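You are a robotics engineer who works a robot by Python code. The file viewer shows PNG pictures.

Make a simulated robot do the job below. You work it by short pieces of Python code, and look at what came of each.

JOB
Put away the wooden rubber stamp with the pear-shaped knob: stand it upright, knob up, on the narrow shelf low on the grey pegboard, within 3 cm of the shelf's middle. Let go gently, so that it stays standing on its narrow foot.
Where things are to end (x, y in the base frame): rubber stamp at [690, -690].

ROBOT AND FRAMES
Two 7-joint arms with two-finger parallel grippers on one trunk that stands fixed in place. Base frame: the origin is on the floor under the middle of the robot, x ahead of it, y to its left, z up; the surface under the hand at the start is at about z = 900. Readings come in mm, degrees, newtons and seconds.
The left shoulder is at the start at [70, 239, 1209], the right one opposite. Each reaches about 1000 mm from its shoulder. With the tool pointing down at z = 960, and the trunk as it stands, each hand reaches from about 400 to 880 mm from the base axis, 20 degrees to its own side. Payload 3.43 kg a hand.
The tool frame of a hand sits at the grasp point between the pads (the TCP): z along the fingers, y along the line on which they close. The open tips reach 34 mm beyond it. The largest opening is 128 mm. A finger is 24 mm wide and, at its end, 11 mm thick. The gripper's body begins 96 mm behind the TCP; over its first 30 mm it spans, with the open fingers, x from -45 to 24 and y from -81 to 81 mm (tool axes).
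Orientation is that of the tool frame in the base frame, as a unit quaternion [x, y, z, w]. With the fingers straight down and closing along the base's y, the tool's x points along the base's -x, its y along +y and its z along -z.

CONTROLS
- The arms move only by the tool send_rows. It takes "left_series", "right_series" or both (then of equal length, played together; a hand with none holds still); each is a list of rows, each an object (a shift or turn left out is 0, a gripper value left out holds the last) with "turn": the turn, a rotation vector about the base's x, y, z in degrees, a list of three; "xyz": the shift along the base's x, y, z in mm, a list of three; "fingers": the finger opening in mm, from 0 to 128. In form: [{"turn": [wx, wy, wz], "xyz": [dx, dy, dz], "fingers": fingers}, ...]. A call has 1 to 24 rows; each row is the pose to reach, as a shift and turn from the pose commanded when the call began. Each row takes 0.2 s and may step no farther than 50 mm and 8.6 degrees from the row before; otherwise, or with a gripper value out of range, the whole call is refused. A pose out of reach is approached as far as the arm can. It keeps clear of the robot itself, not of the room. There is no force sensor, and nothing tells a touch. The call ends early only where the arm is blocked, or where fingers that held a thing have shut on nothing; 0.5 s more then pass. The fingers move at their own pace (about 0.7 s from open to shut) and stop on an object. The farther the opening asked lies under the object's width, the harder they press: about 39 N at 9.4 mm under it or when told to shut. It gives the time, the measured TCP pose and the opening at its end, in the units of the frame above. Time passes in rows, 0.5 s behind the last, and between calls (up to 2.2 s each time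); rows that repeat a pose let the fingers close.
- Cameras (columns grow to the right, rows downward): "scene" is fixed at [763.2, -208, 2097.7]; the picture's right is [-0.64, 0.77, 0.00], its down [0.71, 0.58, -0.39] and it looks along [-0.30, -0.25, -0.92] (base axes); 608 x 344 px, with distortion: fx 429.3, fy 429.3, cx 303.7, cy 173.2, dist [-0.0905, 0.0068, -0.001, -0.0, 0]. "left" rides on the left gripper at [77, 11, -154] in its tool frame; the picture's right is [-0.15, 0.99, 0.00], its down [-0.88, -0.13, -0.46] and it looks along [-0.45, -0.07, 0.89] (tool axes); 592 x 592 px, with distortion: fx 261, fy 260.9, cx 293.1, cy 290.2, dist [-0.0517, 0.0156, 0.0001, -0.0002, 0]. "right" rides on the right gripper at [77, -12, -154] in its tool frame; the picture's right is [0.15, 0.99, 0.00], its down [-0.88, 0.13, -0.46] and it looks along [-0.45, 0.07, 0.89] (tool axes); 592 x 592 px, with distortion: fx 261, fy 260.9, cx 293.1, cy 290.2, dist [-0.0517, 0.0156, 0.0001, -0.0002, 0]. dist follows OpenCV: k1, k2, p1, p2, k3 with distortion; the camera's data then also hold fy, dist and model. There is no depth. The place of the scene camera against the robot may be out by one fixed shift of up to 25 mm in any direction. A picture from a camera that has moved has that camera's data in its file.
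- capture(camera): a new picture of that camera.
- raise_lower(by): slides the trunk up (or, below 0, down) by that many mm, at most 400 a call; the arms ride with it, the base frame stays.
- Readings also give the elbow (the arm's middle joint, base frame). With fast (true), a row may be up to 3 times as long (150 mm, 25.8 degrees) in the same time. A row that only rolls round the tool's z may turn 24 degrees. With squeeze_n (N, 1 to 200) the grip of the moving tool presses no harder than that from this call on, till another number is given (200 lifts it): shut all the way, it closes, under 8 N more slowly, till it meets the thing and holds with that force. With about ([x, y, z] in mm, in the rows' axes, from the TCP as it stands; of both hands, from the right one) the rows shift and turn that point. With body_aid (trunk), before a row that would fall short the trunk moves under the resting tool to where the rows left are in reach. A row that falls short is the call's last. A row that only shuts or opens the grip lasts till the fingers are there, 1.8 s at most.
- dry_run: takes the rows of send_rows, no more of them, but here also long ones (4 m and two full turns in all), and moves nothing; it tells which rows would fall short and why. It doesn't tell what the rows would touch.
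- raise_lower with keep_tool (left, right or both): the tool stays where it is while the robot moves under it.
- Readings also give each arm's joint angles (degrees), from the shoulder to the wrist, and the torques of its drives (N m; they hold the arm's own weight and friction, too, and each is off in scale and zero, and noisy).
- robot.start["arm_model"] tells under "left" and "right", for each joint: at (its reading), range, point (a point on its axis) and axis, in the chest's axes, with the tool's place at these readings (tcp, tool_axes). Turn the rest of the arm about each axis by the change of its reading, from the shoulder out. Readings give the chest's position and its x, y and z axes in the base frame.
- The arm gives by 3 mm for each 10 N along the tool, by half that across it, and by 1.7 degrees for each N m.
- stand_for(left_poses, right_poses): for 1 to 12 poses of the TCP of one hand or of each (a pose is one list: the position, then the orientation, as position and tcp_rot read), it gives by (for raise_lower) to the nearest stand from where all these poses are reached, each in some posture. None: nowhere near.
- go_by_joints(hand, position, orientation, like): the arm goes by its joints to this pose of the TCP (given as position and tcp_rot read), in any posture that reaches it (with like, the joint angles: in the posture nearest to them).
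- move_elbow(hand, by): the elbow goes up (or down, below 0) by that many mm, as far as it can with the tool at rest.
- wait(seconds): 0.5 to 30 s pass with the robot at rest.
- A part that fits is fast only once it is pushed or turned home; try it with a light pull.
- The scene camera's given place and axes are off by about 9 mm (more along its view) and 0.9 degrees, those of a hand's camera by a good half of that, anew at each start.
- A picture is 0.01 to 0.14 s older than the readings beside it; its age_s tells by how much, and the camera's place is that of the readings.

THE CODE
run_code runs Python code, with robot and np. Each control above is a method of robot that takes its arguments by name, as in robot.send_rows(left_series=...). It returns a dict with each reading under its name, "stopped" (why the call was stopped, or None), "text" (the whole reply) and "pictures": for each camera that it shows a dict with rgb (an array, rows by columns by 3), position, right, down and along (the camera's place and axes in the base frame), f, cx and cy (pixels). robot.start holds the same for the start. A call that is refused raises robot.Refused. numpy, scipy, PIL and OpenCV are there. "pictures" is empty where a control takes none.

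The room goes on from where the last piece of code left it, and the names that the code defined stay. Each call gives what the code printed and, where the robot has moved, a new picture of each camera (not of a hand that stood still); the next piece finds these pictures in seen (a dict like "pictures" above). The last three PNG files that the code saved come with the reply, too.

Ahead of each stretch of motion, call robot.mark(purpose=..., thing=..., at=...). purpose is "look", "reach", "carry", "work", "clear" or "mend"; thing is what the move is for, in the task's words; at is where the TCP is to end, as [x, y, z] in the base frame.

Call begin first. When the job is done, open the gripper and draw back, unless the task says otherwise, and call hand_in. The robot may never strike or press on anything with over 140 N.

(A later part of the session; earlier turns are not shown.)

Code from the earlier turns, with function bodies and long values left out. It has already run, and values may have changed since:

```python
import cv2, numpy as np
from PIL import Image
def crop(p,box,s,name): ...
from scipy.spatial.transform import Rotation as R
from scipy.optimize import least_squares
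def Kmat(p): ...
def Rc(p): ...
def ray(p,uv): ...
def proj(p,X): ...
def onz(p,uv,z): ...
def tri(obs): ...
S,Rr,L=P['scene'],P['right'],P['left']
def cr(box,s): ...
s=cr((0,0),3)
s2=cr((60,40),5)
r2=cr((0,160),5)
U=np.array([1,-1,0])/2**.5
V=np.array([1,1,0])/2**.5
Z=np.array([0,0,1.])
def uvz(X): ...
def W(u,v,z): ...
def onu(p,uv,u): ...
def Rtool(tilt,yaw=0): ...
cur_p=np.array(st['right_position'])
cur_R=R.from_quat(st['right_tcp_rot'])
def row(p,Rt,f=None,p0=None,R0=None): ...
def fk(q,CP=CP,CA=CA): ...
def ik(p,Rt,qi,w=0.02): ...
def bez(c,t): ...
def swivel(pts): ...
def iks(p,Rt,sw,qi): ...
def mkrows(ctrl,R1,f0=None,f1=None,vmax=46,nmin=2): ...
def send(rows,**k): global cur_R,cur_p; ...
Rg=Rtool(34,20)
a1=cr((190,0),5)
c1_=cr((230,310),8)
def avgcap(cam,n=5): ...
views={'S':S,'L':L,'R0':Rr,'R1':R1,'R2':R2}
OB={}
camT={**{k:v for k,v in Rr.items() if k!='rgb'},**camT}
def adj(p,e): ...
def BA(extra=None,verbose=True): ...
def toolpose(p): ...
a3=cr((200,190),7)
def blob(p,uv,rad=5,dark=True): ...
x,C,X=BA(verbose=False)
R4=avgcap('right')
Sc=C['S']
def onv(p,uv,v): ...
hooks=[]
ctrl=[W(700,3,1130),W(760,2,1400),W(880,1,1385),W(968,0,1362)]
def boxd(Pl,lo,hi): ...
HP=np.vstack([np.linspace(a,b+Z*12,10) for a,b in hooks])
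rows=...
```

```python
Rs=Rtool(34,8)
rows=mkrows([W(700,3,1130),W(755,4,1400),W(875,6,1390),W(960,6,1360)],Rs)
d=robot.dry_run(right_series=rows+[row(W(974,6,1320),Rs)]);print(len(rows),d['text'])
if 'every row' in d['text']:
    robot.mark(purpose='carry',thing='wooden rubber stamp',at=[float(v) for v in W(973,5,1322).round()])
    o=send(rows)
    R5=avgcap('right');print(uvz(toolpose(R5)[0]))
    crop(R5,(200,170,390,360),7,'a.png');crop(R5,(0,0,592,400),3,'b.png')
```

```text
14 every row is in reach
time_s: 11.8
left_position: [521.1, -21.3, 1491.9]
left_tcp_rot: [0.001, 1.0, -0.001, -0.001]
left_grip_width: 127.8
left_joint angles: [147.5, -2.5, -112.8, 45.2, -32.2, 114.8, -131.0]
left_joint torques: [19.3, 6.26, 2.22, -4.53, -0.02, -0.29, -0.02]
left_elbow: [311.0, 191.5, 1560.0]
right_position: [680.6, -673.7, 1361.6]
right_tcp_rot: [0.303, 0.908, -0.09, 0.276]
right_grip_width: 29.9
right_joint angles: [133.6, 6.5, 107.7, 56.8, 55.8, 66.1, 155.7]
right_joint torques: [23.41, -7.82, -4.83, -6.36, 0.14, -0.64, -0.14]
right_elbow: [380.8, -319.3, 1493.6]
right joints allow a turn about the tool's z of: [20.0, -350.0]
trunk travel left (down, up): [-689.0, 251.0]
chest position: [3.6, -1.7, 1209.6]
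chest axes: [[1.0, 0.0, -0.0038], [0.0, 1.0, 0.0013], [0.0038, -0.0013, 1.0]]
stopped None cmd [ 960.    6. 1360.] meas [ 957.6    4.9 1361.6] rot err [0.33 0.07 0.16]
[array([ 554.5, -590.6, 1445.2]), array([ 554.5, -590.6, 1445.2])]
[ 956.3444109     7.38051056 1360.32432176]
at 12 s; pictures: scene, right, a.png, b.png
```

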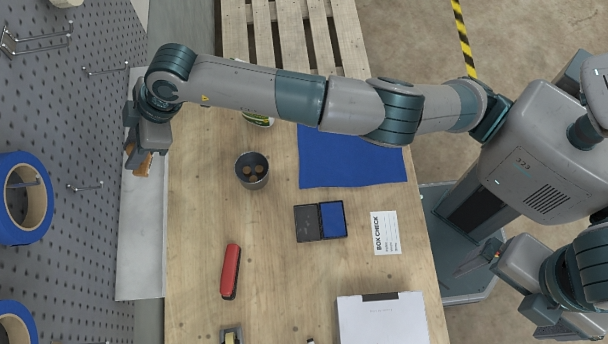

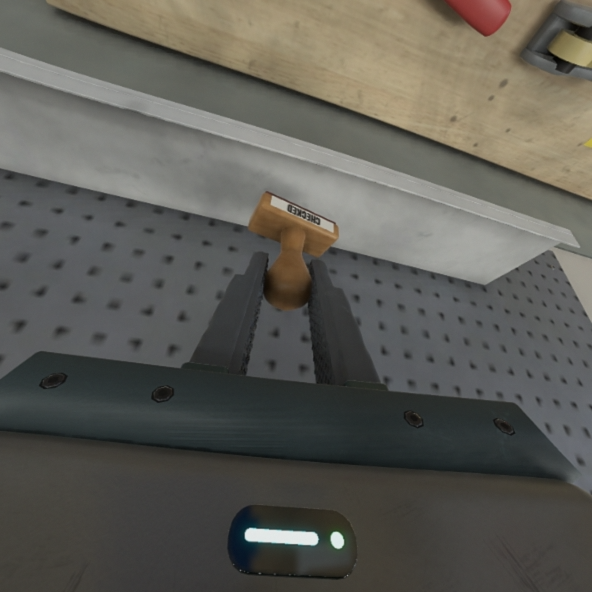

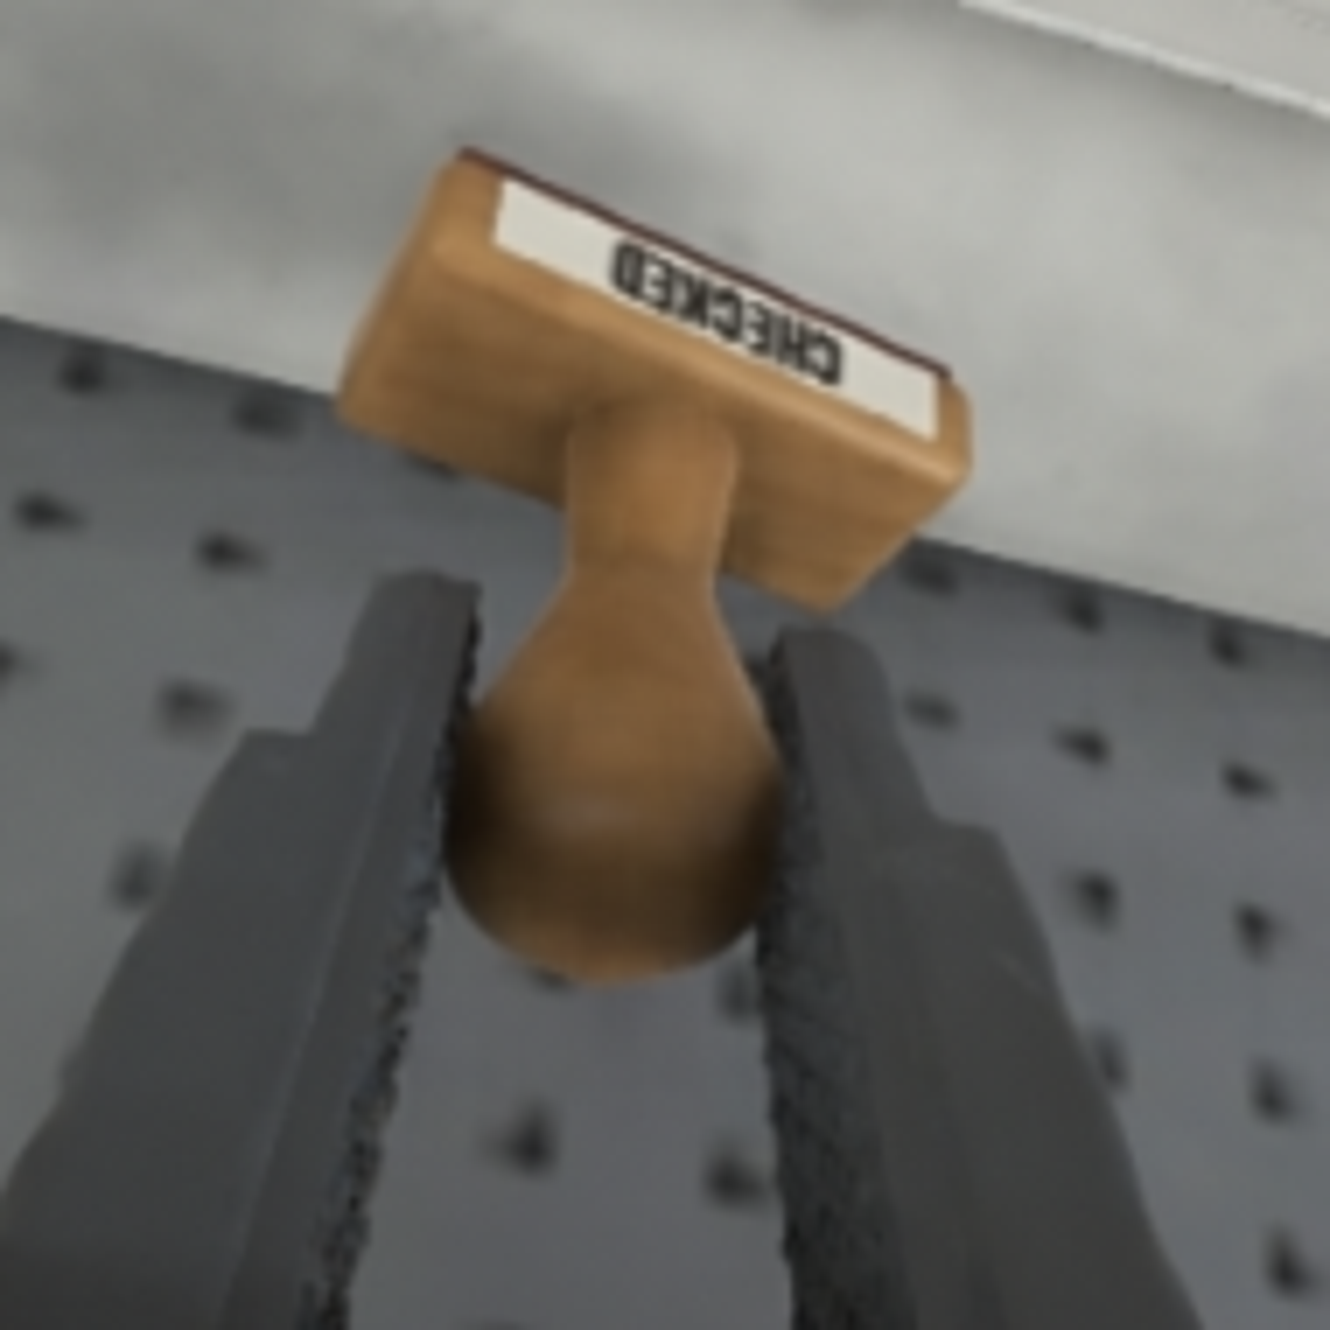

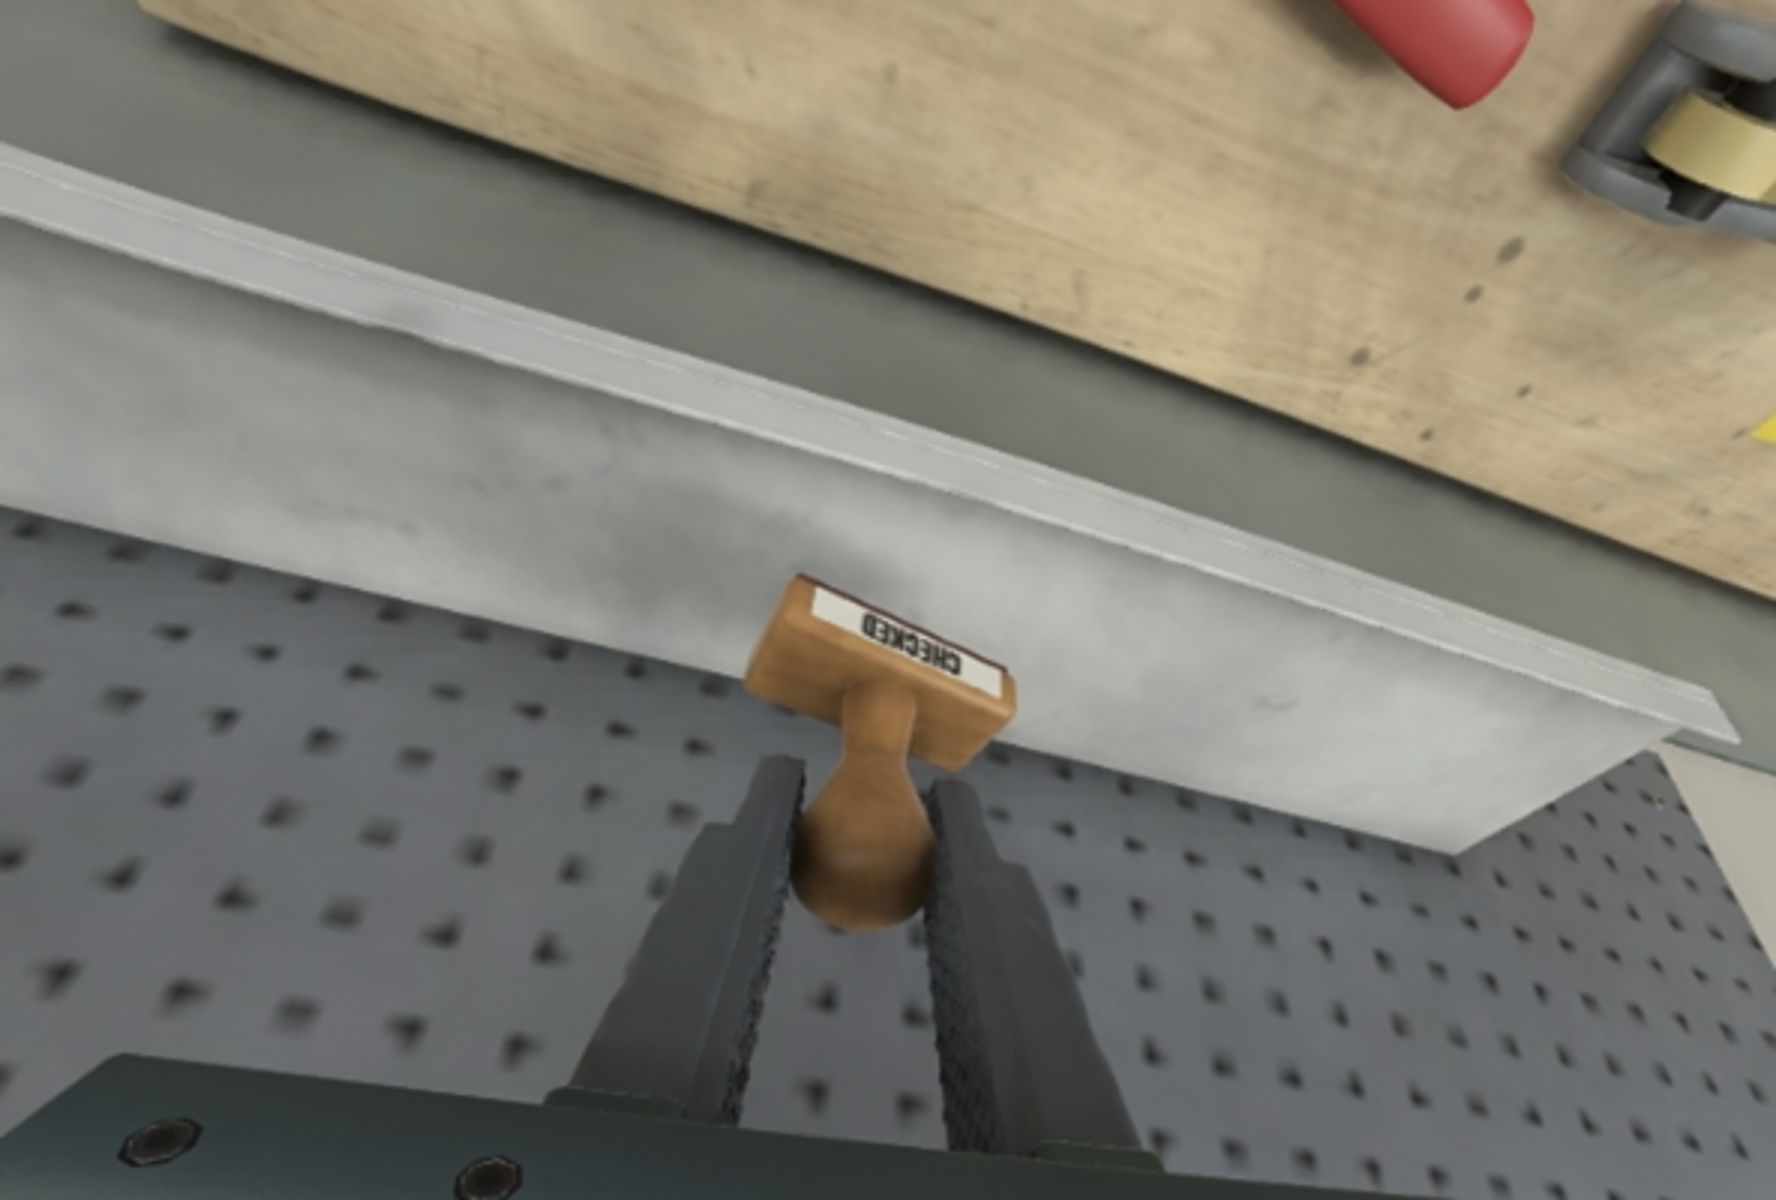

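```python
views['R5']=R5
OB['shL']['R5']=s(1457,854);OB['lipL']['R5']=s(1741,742);OB['tk7']['R5']=s(1360,356)
OB['shspot2']={'S':s2(411,962),'R5':s(1275,703),'R1':c1_(505,402)}
OB['tk8']={'S':s(624,1010),'R1':s(1131,733),'R5':s(1511,250)}
OB['tk9']={'S':s(599,1011),'R1':s(1113,747),'R5':s(1473,294)}
OB['tkc']={'R0':r2(518,175),'R1':s(187,366),'R5':s(137,13)}
x,C,X=BA(verbose=False)
for k in ('shL','shR','lipL','lipR','shspot2','tk7','tk8','tkc'):print(k,uvz(X[k]).round(1),{v:(proj(C[v],X[k])[0]-uv).round(1).tolist() for v,uv in OB[k].items()})
zt,zs=x[48:50]
print('back edge',[uvz(onz(C['R5'],s(*q),zs)).round(1) for q in [(0,505),(740,678),(1000,740)]])
print('lip',[uvz(onz(C['R5'],s(*q),X['lipL'][2])).round(1) for q in [(0,210),(700,416),(1300,602)]])
crop(seen['scene'],(60,30,220,210),7,'a.png')
```

```text
rms 0.63
[[ 4.15 -0.36 10.37 -0.61 -0.27  0.15]
 [19.76 -1.07 15.52  0.67  0.22 -0.17]
 [ 0.46  2.95  1.68  0.43 -0.19  0.17]
 [-0.07  0.59 -0.09  0.06  0.09  0.08]
 [ 0.35 -0.39 -0.86 -0.06 -0.01  0.01]
 [ 0.2  -0.1   0.11 -0.02 -0.05  0.05]
 [-0.13  0.37 -0.13  0.01 -0.01  0.02]
 [-0.48 -0.39  0.66 -0.03 -0.01 -0.22]]
zt zs tx tz [ 897.3 1255.8   12.2   32.6] [1.7 1.5 1.5 1.2] dz 358.5 1.01
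shL [1021.5  271.2 1255.8] {'S': [-0.1, -0.1], 'R1': [0.2, -0.2], 'R5': [-0.0, 0.1]}
shR [1023.5 -266.6 1255.8] {'S': [-0.1, -0.3], 'R0': [0.1, 0.4], 'R1': [-0.0, -0.3]}
lipL [ 925.6  271.6 1269.3] {'S': [-0.0, -0.1], 'R1': [-0.0, -0.3], 'R5': [0.1, 0.1]}
lipR [ 926.9 -267.9 1269.1] {'S': [0.0, 0.1], 'R0': [-0.0, 0.0]}
shspot2 [ 972.2  141.3 1255.7] {'S': [0.3, 0.2], 'R5': [-0.4, -0.1], 'R1': [0.4, 0.9]}
tk7 [991.9 299.  897.3] {'S': [0.1, 0.1], 'R1': [-0.1, -0.1], 'R5': [-0.0, 0.0]}
tk8 [920.4 335.2 897.3] {'S': [0.1, 0.0], 'R1': [0.2, 0.1], 'R5': [-0.2, -0.0]}
tkc [1039.  -396.   897.3] {'R0': [-0.4, -0.5], 'R1': [-0.1, 0.1], 'R5': [0.4, -0.2]}
back edge [array([1022. , -247.9, 1255.8]), array([1021.9,  -28.2, 1255.8]), array([1021.6,   65.4, 1255.8])]
lip [array([ 925.8, -180.4, 1269.3]), array([ 926. ,  -45.8, 1269.3]), array([ 926.7,  110.4, 1269.3])]
at 12 s; pictures: a.png
```

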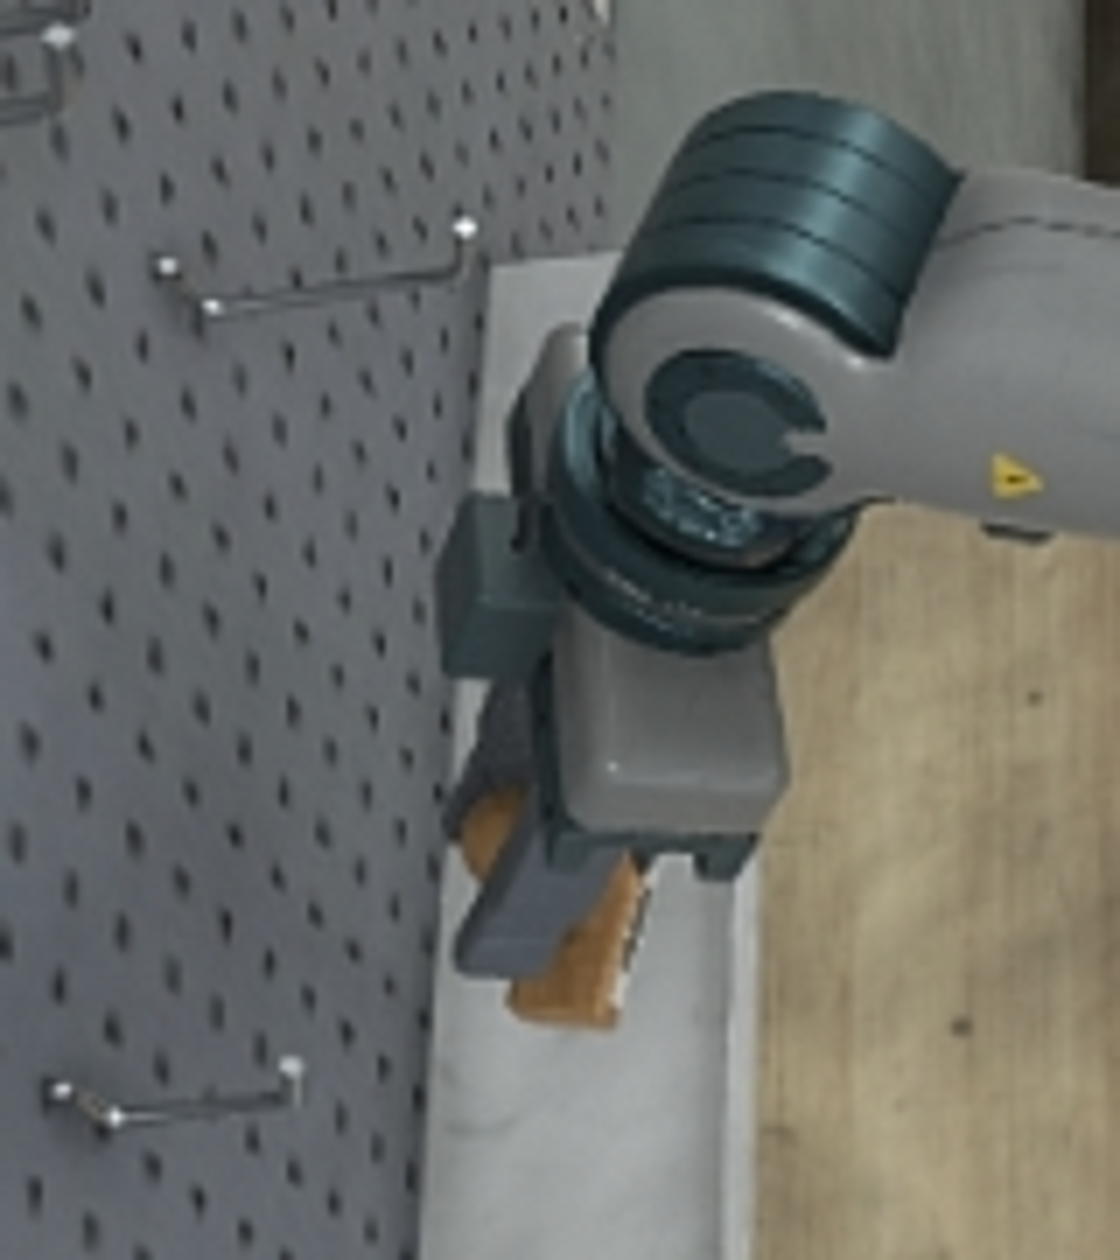

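```python
pts=[W(966,5,1354),W(972,4,1343),W(975,3,1333),W(975,3,1327),W(975,3,1324),W(975,3,1322),W(975,3,1320.5)]
o=send([row(p,Rs) for p in pts])
R6=avgcap('right');print(uvz(toolpose(R6)[0]),(toolpose(R6)[1]*cur_R.inv()).as_rotvec(degrees=True))
crop(R6,(200,170,390,360),7,'a.png');crop(seen['scene'],(100,120,200,220),10,'b.png')
```

```text
time_s: 13.6
left_position: [522.0, -21.4, 1491.5]
left_tcp_rot: [0.001, 1.0, 0.0, -0.002]
left_grip_width: 127.8
left_joint angles: [147.5, -2.6, -112.8, 45.0, -32.2, 114.9, -131.1]
left_joint torques: [19.96, 7.55, 2.52, -4.25, 0.0, -0.38, 0.1]
left_elbow: [309.4, 191.0, 1562.0]
right_position: [691.7, -685.6, 1324.4]
right_tcp_rot: [0.303, 0.907, -0.091, 0.277]
right_grip_width: 2.9
right_joint angles: [131.6, 7.6, 110.2, 58.3, 56.5, 62.0, 154.3]
right_joint torques: [23.53, -7.99, -5.48, -6.41, -0.01, -0.4, -0.12]
right_elbow: [393.1, -328.4, 1477.1]
right joints allow a turn about the tool's z of: [20.0, -350.0]
trunk travel left (down, up): [-689.0, 251.0]
chest position: [4.9, -1.7, 1208.2]
chest axes: [[1.0, 0.0, -0.004], [0.0, 1.0, 0.0015], [0.004, -0.0015, 1.0]]
stopped in row 6 (right hand): the held thing left the tool; the commanded pose is now the measured one
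stopped stopped in row 6 (right hand): the held thing left the tool; the commanded pose is now the measured one cmd [ 975.     3.  1320.5] meas [ 973.9    4.3 1324.4] rot err [ 0.18 -0.03  0.1 ]
[array([ 565.6, -604.2, 1407.3]), array([ 565.6, -604.2, 1407.3])]
[ 973.72749792    5.64131836 1322.29310024] [0.20491153 0.04742066 0.00716831]
at 14 s; pictures: scene, right, a.png, b.png
```

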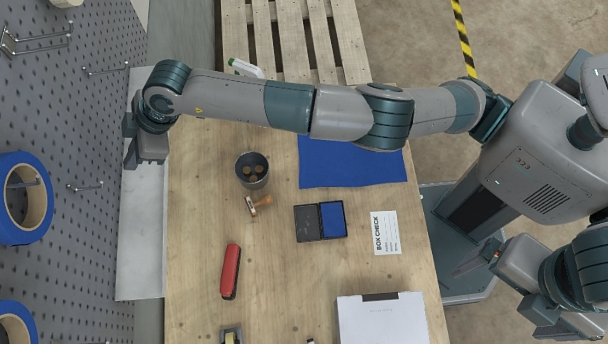

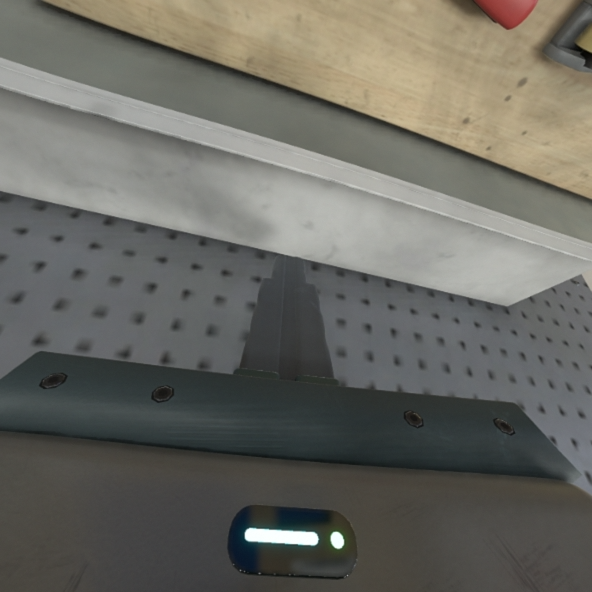

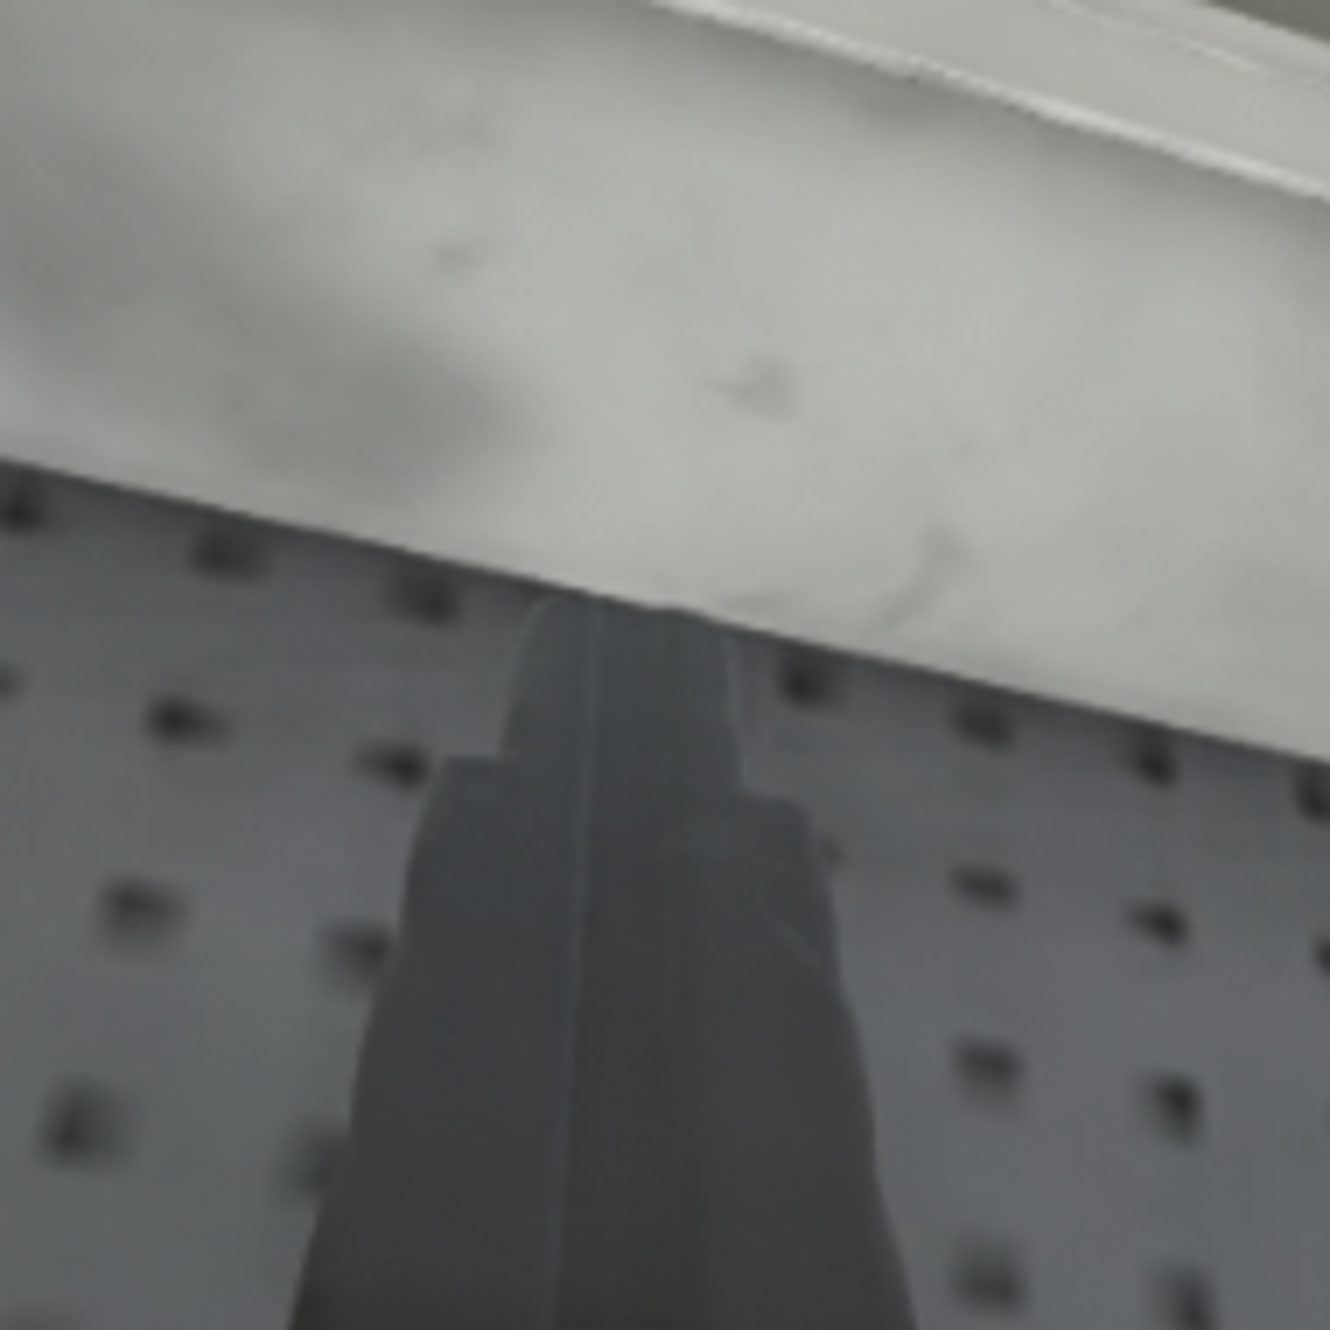

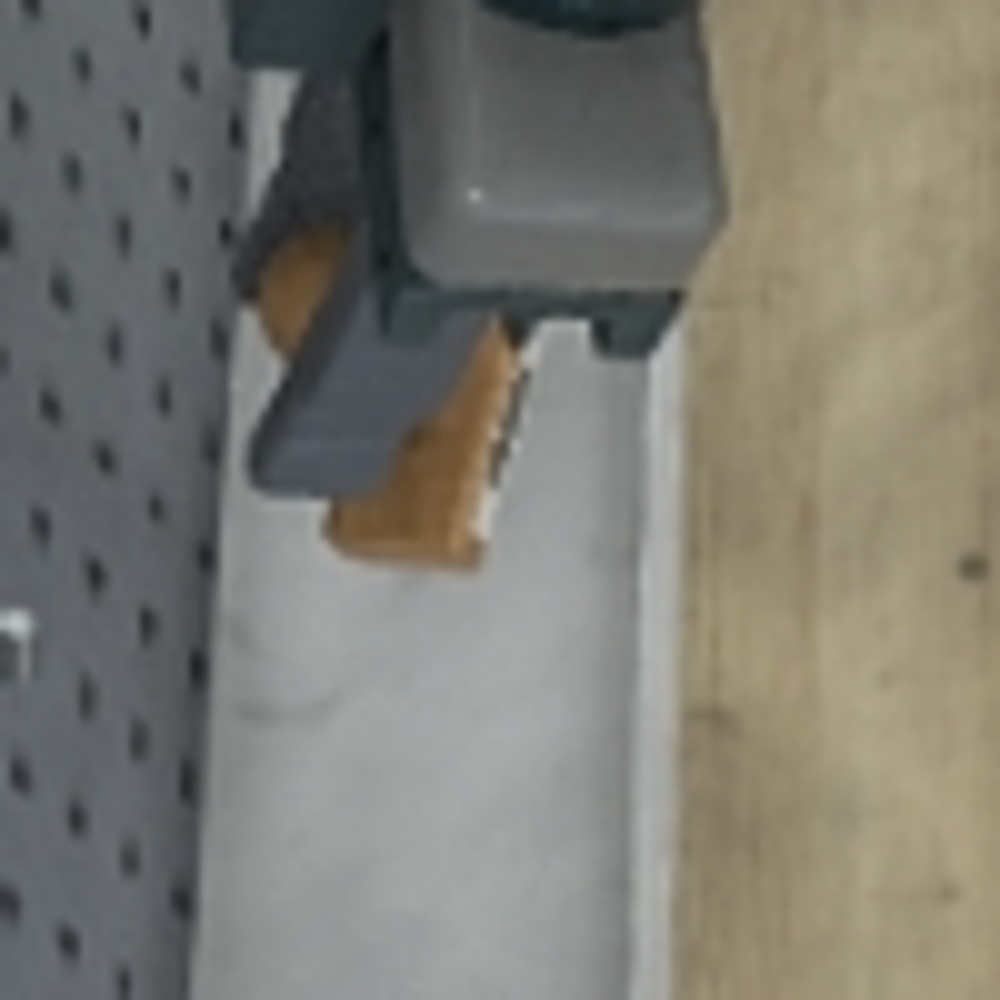

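```python
S3=avgcap('scene',8);L3=avgcap('left',8);R6=avgcap('right')
crop(S3,(215,140,315,240),12,'a.png');crop(L3,(20,160,160,290),9,'b.png')
d=np.abs(S3['rgb'].astype(int)-S['rgb']).sum(2).clip(0,255).astype(np.uint8);Image.fromarray(d).resize((1216,688)).save('c.png')
print(uvz(toolpose(R6)[0]))
C6=adj(R6,x[:6]);a4=cr((200,170),7)
print('spot',uvz(onz(C6,a4(765,388),zs)),uvz(X['shspot']),'back',uvz(onz(C6,a4(0,456),zs)),uvz(onz(C6,a4(1329,762),zs)))
```

```text
[array([ 763.2, -208. , 2097.7]), array([ 763.2, -208. , 2097.7])]
[array([ 445.5,  -11.6, 1645. ]), array([ 445.5,  -11.6, 1645. ])]
[array([ 565.6, -604.2, 1407.3]), array([ 565.6, -604.2, 1407.3])]
[ 973.72749792    5.64131836 1322.29310024]
spot [ 979.67743035   19.07120811 1255.76541744] [ 979.93892165   18.97815219 1255.76198202] back [1022.44435448  -65.80342994 1255.76541744] [1022.26123544  117.56740695 1255.76541744]
at 14 s; pictures: a.png, b.png, c.png
```

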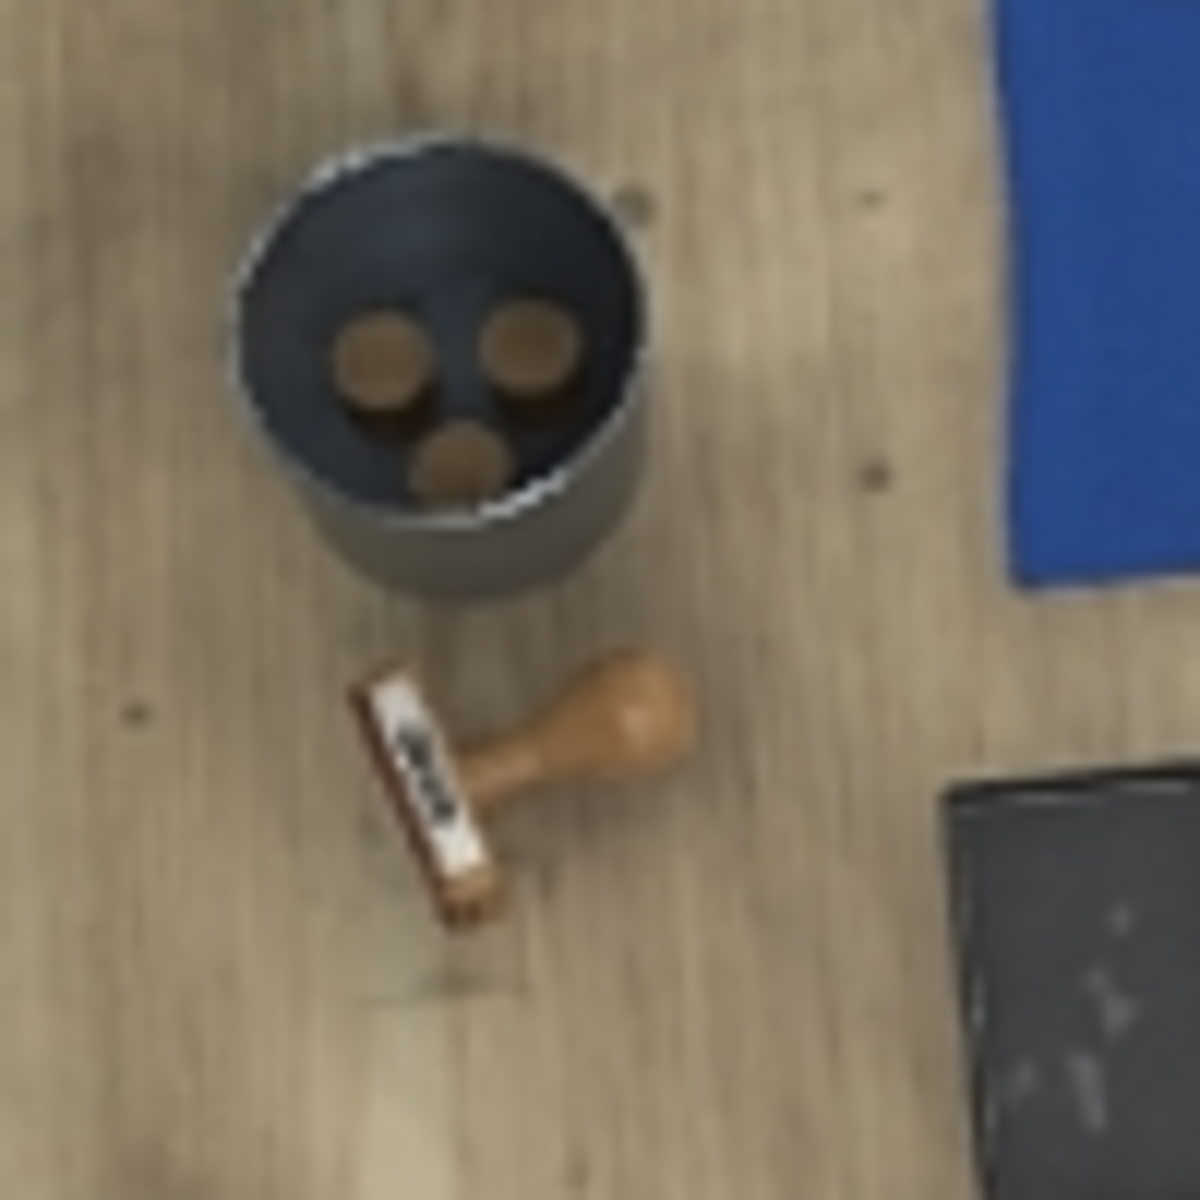

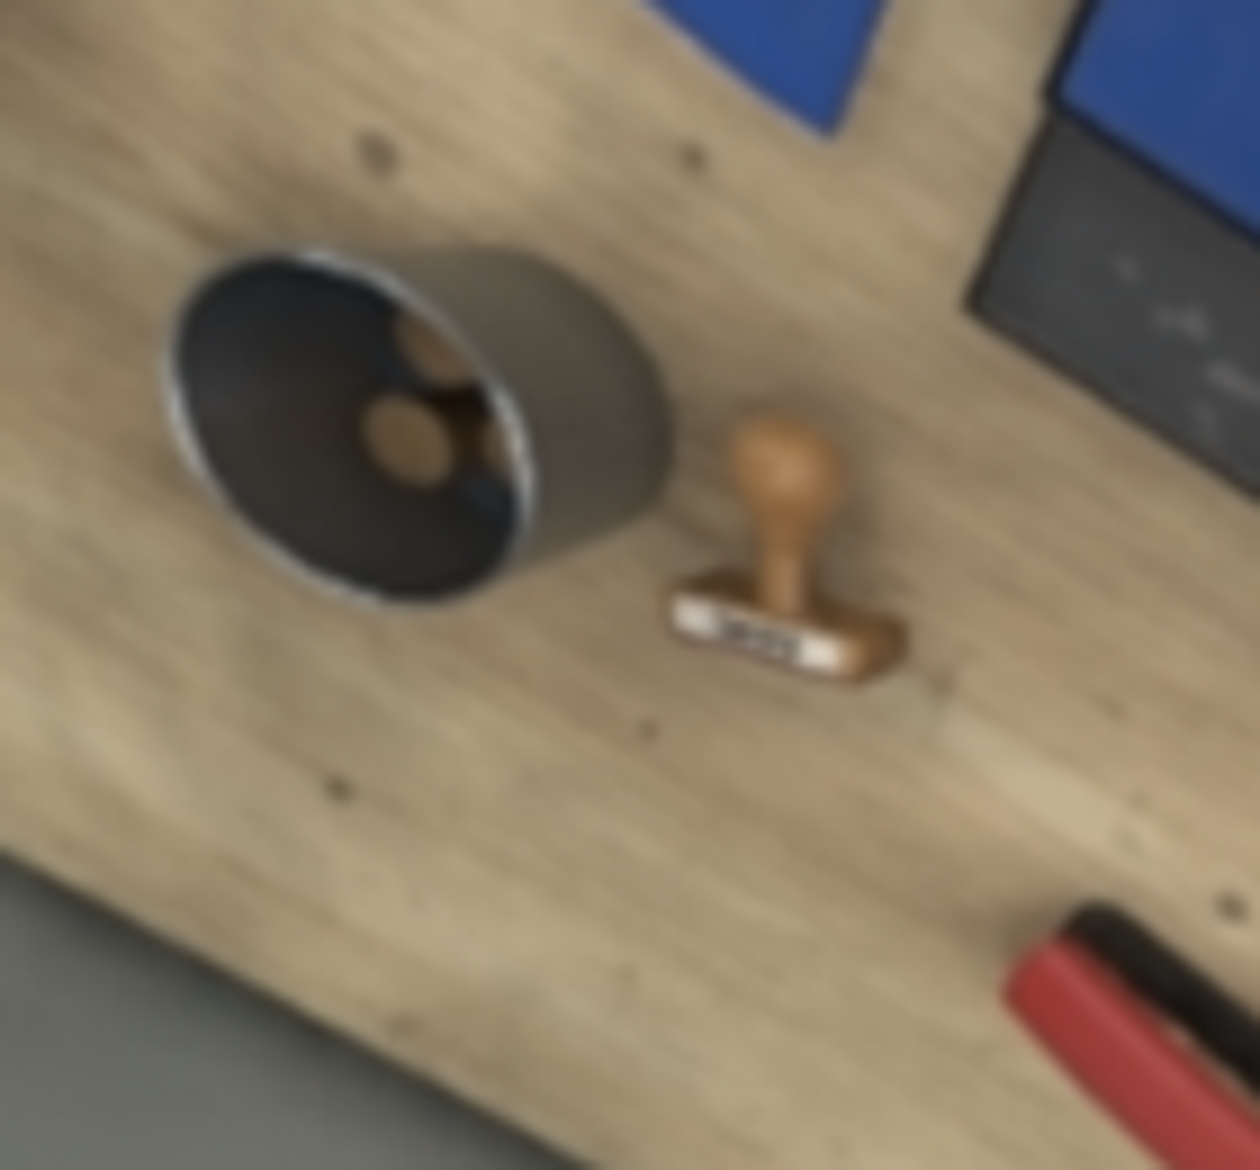

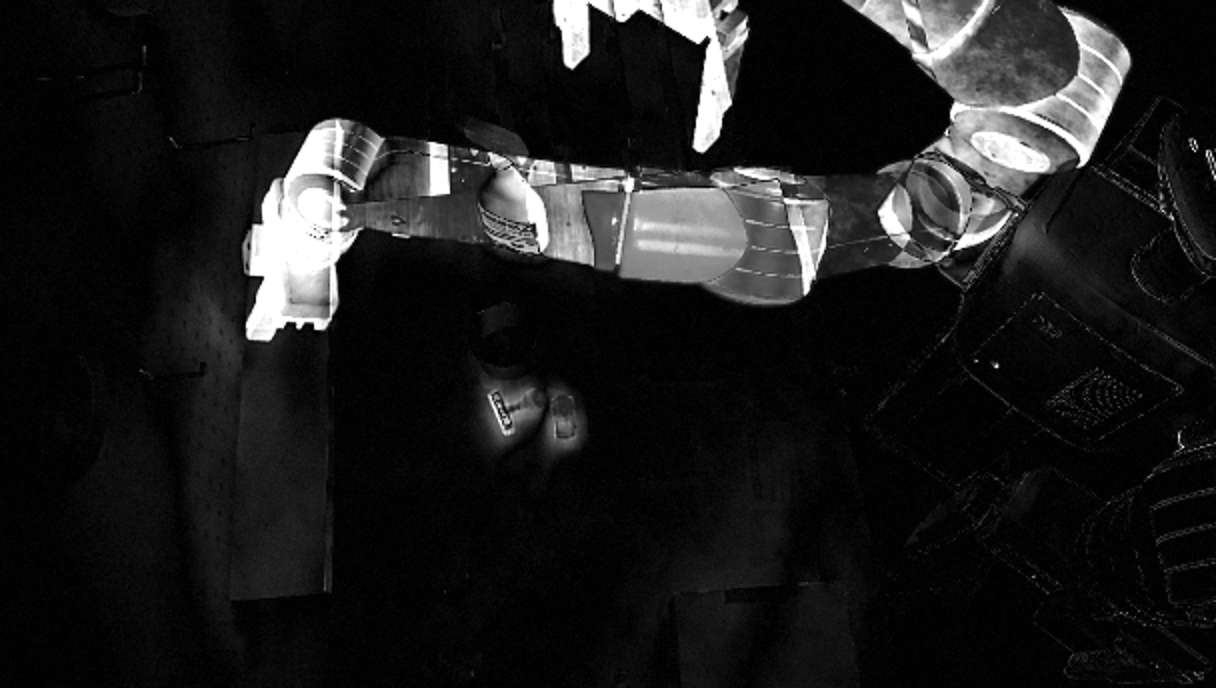

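```python
Sc=adj(S3,x[6:12]);Lc=adj(L3,x[12:18])
s3=cr((215,140),12);l3=cr((20,160),9)
print('check',[(proj(Lc,X[k])[0]-l3(*q)).round(1) for k,q in (('knot1',(376,153)),('knot2',(692,158)),('tk3',(647,728)),('tk4',(338,789)))])
e=least_squares(lambda e:np.r_[np.concatenate([proj(adj(Lc,e),X[k])[0]-l3(*q) for k,q in (('knot1',(376,153)),('knot2',(692,158)),('tk3',(647,728)),('tk4',(338,789)),('tk5',(1231,907)))])/.2,e[:3]/1,e[3:]/.15],np.zeros(6)).x;Lc=adj(Lc,e)
for k,a,b in (('knob',(635,712),(788,467)),('labR',(389,683),(675,609)),('labL',(468,870),(840,657))):
    Xk,er=tri([(Sc,s3(*a)),(Lc,l3(*b))]);zz=zt+(15.2 if k=='knob' else 28);print(k,uvz(Xk).round(1),er,uvz(onz(Sc,s3(*a),zz)).round(1),uvz(onz(Lc,l3(*b),zz)).round(1))
# cup rim circle
rim=[(C['R1'],a1(*q)) for q in [(72,420),(200,241),(404,470),(270,634),(120,545),(340,315)]]+[(C['R2'],s(*q)) for q in [(278,615),(370,563),(530,622),(613,730),(530,784),(380,738)]]+[(Sc,s3(*q)) for q in [(232,330),(440,133),(650,320),(440,522)]]
fc=least_squares(lambda c:[np.linalg.norm(uvz(onz(p,q,c[2]))[:2]-c[:2])-c[3] for p,q in rim],[772,-112,968,43]);cup=fc.x;print('cup',cup.round(1),fc.fun.round(1))
print('cup base',[np.linalg.norm(uvz(onz(C['R2'],s(*q),zt))[:2]-cup[:2]).round(1) for q in [(470,427),(570,460),(645,545)]])
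# stamp profile from R3 (standing)
ax=X['knob'].copy();C3=C['R3'];n=ax-C3['position'];n[2]=0;n/=np.linalg.norm(n);t=np.cross(Z,n)
def onp(q):
    o_,d=ray(C3,a3(*q));Pp=o_+d*((ax-o_)@n)/(d@n);return round((Pp-ax)@t,1),round(Pp[2]-zt,1)
for a,b in [((580,300),(745,320)),((576,370),(730,385)),((576,437),(717,452)),((520,520),(752,545)),((462,610),(785,630)),((448,680),(790,700)),((480,775),(745,795)),((605,847),(605,847))]:print(onp(a),onp(b))
for z in (912,914,916):print(z,[uvz(onz(C3,a3(*q),z)).round(1) for q in [(440,110),(345,280),(835,472),(980,338)]])
```

```text
check [array([ 0.5, -1.2]), array([ 0.6, -1.4]), array([ 0.5, -1.2]), array([ 0.5, -1.1])]
knob [736.7 -25.6 914.7] [array([-0. ,  0.1]), array([-0.1, -0.1])] [736.7 -26.8 912.5] [737.9 -26.2 912.5]
labR [793.9 -34.3 927.2] [array([-0.,  0.]), array([-0.1, -0.1])] [794.1 -35.3 925.3] [795.2 -35.1 925.3]
labL [777.5  14.  927.4] [array([-0.,  0.]), array([-0., -0.])] [777.7  13.2 925.3] [778.9  13.2 925.3]
cup [ 772.7 -108.1  967.9   49. ] [-0.3  0.3  0.4 -0.1 -1.2 -0.7  0.3 -0.2 -1.1 -0.  -0.3 -0.5  0.8  1.4  0.3  1. ]
cup base [np.float64(43.7), np.float64(43.6), np.float64(44.4)]
(np.float64(-8.5), np.float64(16.0)) (np.float64(8.8), np.float64(16.2))
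(np.float64(-7.9), np.float64(25.4)) (np.float64(7.8), np.float64(25.1))
(np.float64(-7.0), np.float64(33.9)) (np.float64(7.1), np.float64(33.8))
(np.float64(-11.2), np.float64(44.6)) (np.float64(11.2), np.float64(44.5))
(np.float64(-15.3), np.float64(55.4)) (np.float64(14.9), np.float64(53.7))
(np.float64(-15.5), np.float64(63.1)) (np.float64(15.7), np.float64(61.2))
(np.float64(-11.4), np.float64(72.3)) (np.float64(12.2), np.float64(71.5))
(np.float64(0.3), np.float64(78.0)) (np.float64(0.3), np.float64(78.0))
912 [array([686.5, -24.2, 912. ]), array([713.5, -24.3, 912. ]), array([712.9,  36.1, 912. ]), array([685. ,  36.4, 912. ])]
914 [array([684.7, -24.6, 914. ]), array([711.3, -24.7, 914. ]), array([710.7,  34.7, 914. ]), array([683.2,  35.1, 914. ])]
916 [array([682.8, -25. , 916. ]), array([709. , -25.1, 916. ]), array([708.4,  33.4, 916. ]), array([681.4,  33.7, 916. ])]
at 14 s; pictures: none, as the robot has not moved
```

```python
cur_p=W(974.5,4.5,1322.5);cur_R=R.from_quat(o['right_tcp_rot'])
YAW=18.5;AL=10
dvec=np.cos(np.radians(YAW))*U+np.sin(np.radians(YAW))*V
Rg2=Rtool(AL,YAW);zt2=Rg2.as_matrix()[:,2]
kn2=W(736.8,-26.2,zt+15.3)
neck=kn2+dvec*(60.5-32.5);neck[2]=zt+14.5
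g2=neck-zt2*23.5;print(uvz(g2),'lowest',g2[2]-34*np.cos(np.radians(AL))-12*np.sin(np.radians(AL))-zt)
pre2=g2-zt2*80
rows_back=mkrows([W(850,0,1360),W(760,-15,1320),pre2],Rg2,3,36)
for rw in rows_back:print(uvz(cur_p+rw['xyz']).round(),round(rw['fingers']))
def Rcar(t,sg,yaw1=8): return Rtool(AL+(90-2*AL)*t,YAW+(yaw1-YAW)*t)*R.from_rotvec([0,0,sg*np.pi*t])
lift=g2+W(0,0,100)
for sg in (1,-1):
    path=[(g2,Rg2),(lift,Rg2)]+[(bez([lift,W(780,-10,1200),W(800,0,1360),W(935,0,1330)],t),Rcar(t,sg)) for t in np.linspace(0,1,9)[1:]]+[(W(953,0,1288),Rcar(1,sg)),(W(850,-10,1320),Rcar(1,sg))]
    print(sg,robot.dry_run(right_series=rows_back+[row(p,Rt) for p,Rt in path])['text'])
    q=np.array([120.8,-6.5,131.5,125,100,60,90.])
    for p,Rt in path:
        q,e=iks(p,Rt,-40,q);print(uvz(p).round(),q.round(),round(e,1))
```

```text
[759.48320749 -18.61030494 934.89987951] lowest 2.075740461368582
[ 955.    4. 1328.] 4
[ 917.    2. 1334.] 7
[ 874.   -2. 1330.] 10
[ 835.   -6. 1312.] 13
[ 806.  -10. 1280.] 16
[ 785.  -13. 1242.] 20
[ 771.  -16. 1201.] 23
[ 762.  -18. 1159.] 26
[ 755.  -20. 1116.] 29
[ 750.  -21. 1073.] 32
[ 747.  -22. 1033.] 35
[ 746.  -23. 1014.] 36
1 right hand would fall short: row 17, 18, 19, 20, 21, 22, 23, 24 (row 17: joint 7 at its end (1 is at the shoulder); short by 4.0 mm and 2.0 degrees; another posture of the arm reaches the last pose; with body_aid the robot looks for a place from which the rows are in reach)
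[759. -19. 935.] [119.   3. 131. 107.  79.  41. 107.] 0.0
[ 759.  -19. 1035.] [128.  -0. 126. 107.  65.  47. 118.] 0.0
[ 767.  -15. 1096.] [134.  -4. 123. 110.  71.  45. 137.] 0.0
[ 777.  -12. 1155.] [139.  -7. 121. 113.  76.  44. 156.] 0.0
[ 788.   -9. 1209.] [143.  -9. 119. 113.  82.  42. 175.] 0.0
[ 804.   -6. 1256.] [145. -11. 118. 114.  90.  40. 193.] 0.0
[ 826.   -4. 1293.] [146. -11. 118. 113. 102.  37. 208.] 0.0
[ 854.   -2. 1320.] [145. -11. 118. 112. 117.  36. 219.] 0.0
[ 890.   -0. 1333.] [142.  -9. 119. 110. 135.  37. 228.] 0.0
[ 935.   -0. 1330.] [137.  -5. 121. 106. 155.  40. 236.] 0.0
[ 953.   -0. 1288.] [133.  -2. 123. 104. 160.  43. 233.] 0.0
[ 850.  -10. 1320.] [142. -11. 121. 122. 157.  48. 232.] 0.0
-1 right hand would fall short: row 22, 23, 24 (row 22: joint 7 at its end (1 is at the shoulder); short by 15.0 mm and 110.0 degrees; another posture of the arm reaches the last pose; with body_aid the robot looks for a place from which the rows are in reach)
[759. -19. 935.] [119.   3. 131. 107.  79.  41. 107.] 0.0
[ 759.  -19. 1035.] [128.  -0. 126. 107.  65.  47. 118.] 0.0
[ 767.  -15. 1096.] [134.  -4. 123. 110.  71.  45.  92.] 0.0
[ 777.  -12. 1155.] [139.  -7. 121. 113.  76.  44.  66.] 0.0
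[ 788.   -9. 1209.] [143.  -9. 119. 113.  82.  42.  40.] 0.0
[ 804.   -6. 1256.] [145. -11. 118. 114.  90.  40.  13.] 0.0
[ 826.   -4. 1293.] [146. -11. 118. 113. 102.  37. -17.] 0.0
[ 854.   -2. 1320.] [145. -11. 118. 112. 117.  36. -51.] 0.0
[ 890.   -0. 1333.] [142.  -9. 119. 110. 135.  37. -87.] 0.0
[ 935.   -0. 1330.] [ 137.   -5.  121.  106.  155.   40. -124.] 0.0
[ 953.   -0. 1288.] [ 133.   -2.  123.  104.  160.   43. -127.] 0.0
[ 850.  -10. 1320.] [ 142.  -11.  121.  122.  157.   48. -128.] 0.0
at 14 s; pictures: scene
```

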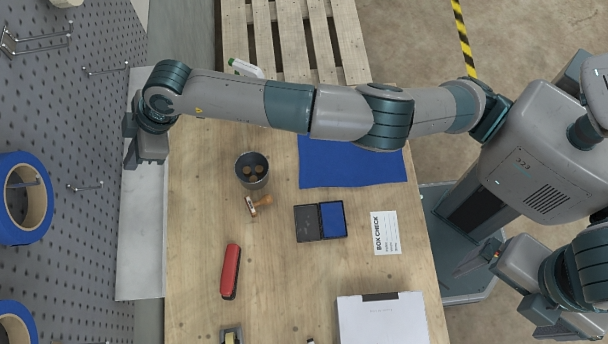

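```python
def unwrap(rows):
    prev=np.zeros(3)
    for rw in rows:
        t=np.array(rw['turn']);n=np.linalg.norm(t)
        if n>1:
            alt=t-360*t/n
            if np.linalg.norm(alt-prev)<np.linalg.norm(t-prev):t=alt
        rw['turn']=[float(a) for a in t];prev=t
    return rows
for y1 in (8,0,-8):
    sg=-1
    path=[(g2,Rg2),(lift,Rg2)]+[(bez([lift,W(780,-10,1200),W(800,0,1360),W(935,0,1330)],t),Rcar(t,sg,y1)) for t in np.linspace(0,1,9)[1:]]+[(W(953,0,1288),Rcar(1,sg,y1)),(W(850,-10,1320),Rcar(1,sg,y1))]
    print(y1,robot.dry_run(right_series=unwrap(rows_back+[row(p,Rt) for p,Rt in path]))['text'])
    for sw in (-55,-40,-25):print('  ',sw,iks(W(953,0,1288),Rcar(1,sg,y1),sw,np.array([133,-2,123,104,160,43,-127.]))[0].round())
# finger outline check in the scene picture (tool x extent)
p5,Rt5=toolpose(R6)
im=cv2.resize(S3['rgb'][100:190,105:185],None,fx=12,fy=12,interpolation=cv2.INTER_CUBIC)
for xx in (-12,12):
    for zz in (34,0,-30,-60,-96):
        q=proj(Sc,p5+Rt5.apply([xx,12 if zz>10 else 17,zz]))[0];cv2.circle(im,(int((q[0]-105+.5)*12),int((q[1]-100+.5)*12)),3,(255,0,0),-1)
Image.fromarray(im).save('a.png')
ct=adj(camT,x[:6]);im=cv2.resize(Rr['rgb'][230:390,20:220],None,fx=6,fy=6,interpolation=cv2.INTER_CUBIC)
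for xx in (-12,12):
    for zz in (34,0,-30,-60,-80):
        q=proj(ct,[xx,-63.9,zz])[0];cv2.circle(im,(int((q[0]-20+.5)*6),int((q[1]-230+.5)*6)),3,(255,0,0),-1)
Image.fromarray(im).save('b.png')
```

```text
8 every row is in reach
   -55 [ 124.   -7.  111.  104.  156.   48. -110.]
   -40 [ 133.   -2.  123.  104.  160.   43. -127.]
   -25 [ 141.    4.  133.  104.  167.   39. -147.]
0 every row is in reach
   -55 [ 124.   -9.  113.  104.  162.   36. -113.]
   -40 [ 133.   -4.  125.  104.  172.   33. -135.]
   -25 [ 141.    2.  136.  104.  185.   33. -159.]
-8 every row is in reach
   -55 [ 124.  -11.  115.  101.  171.   25. -119.]
   -40 [ 133.   -6.  128.  101.  191.   25. -149.]
   -25 [ 140.    1.  139.  101.  206.   29. -175.]
at 14 s; pictures: scene, a.png, b.png
```

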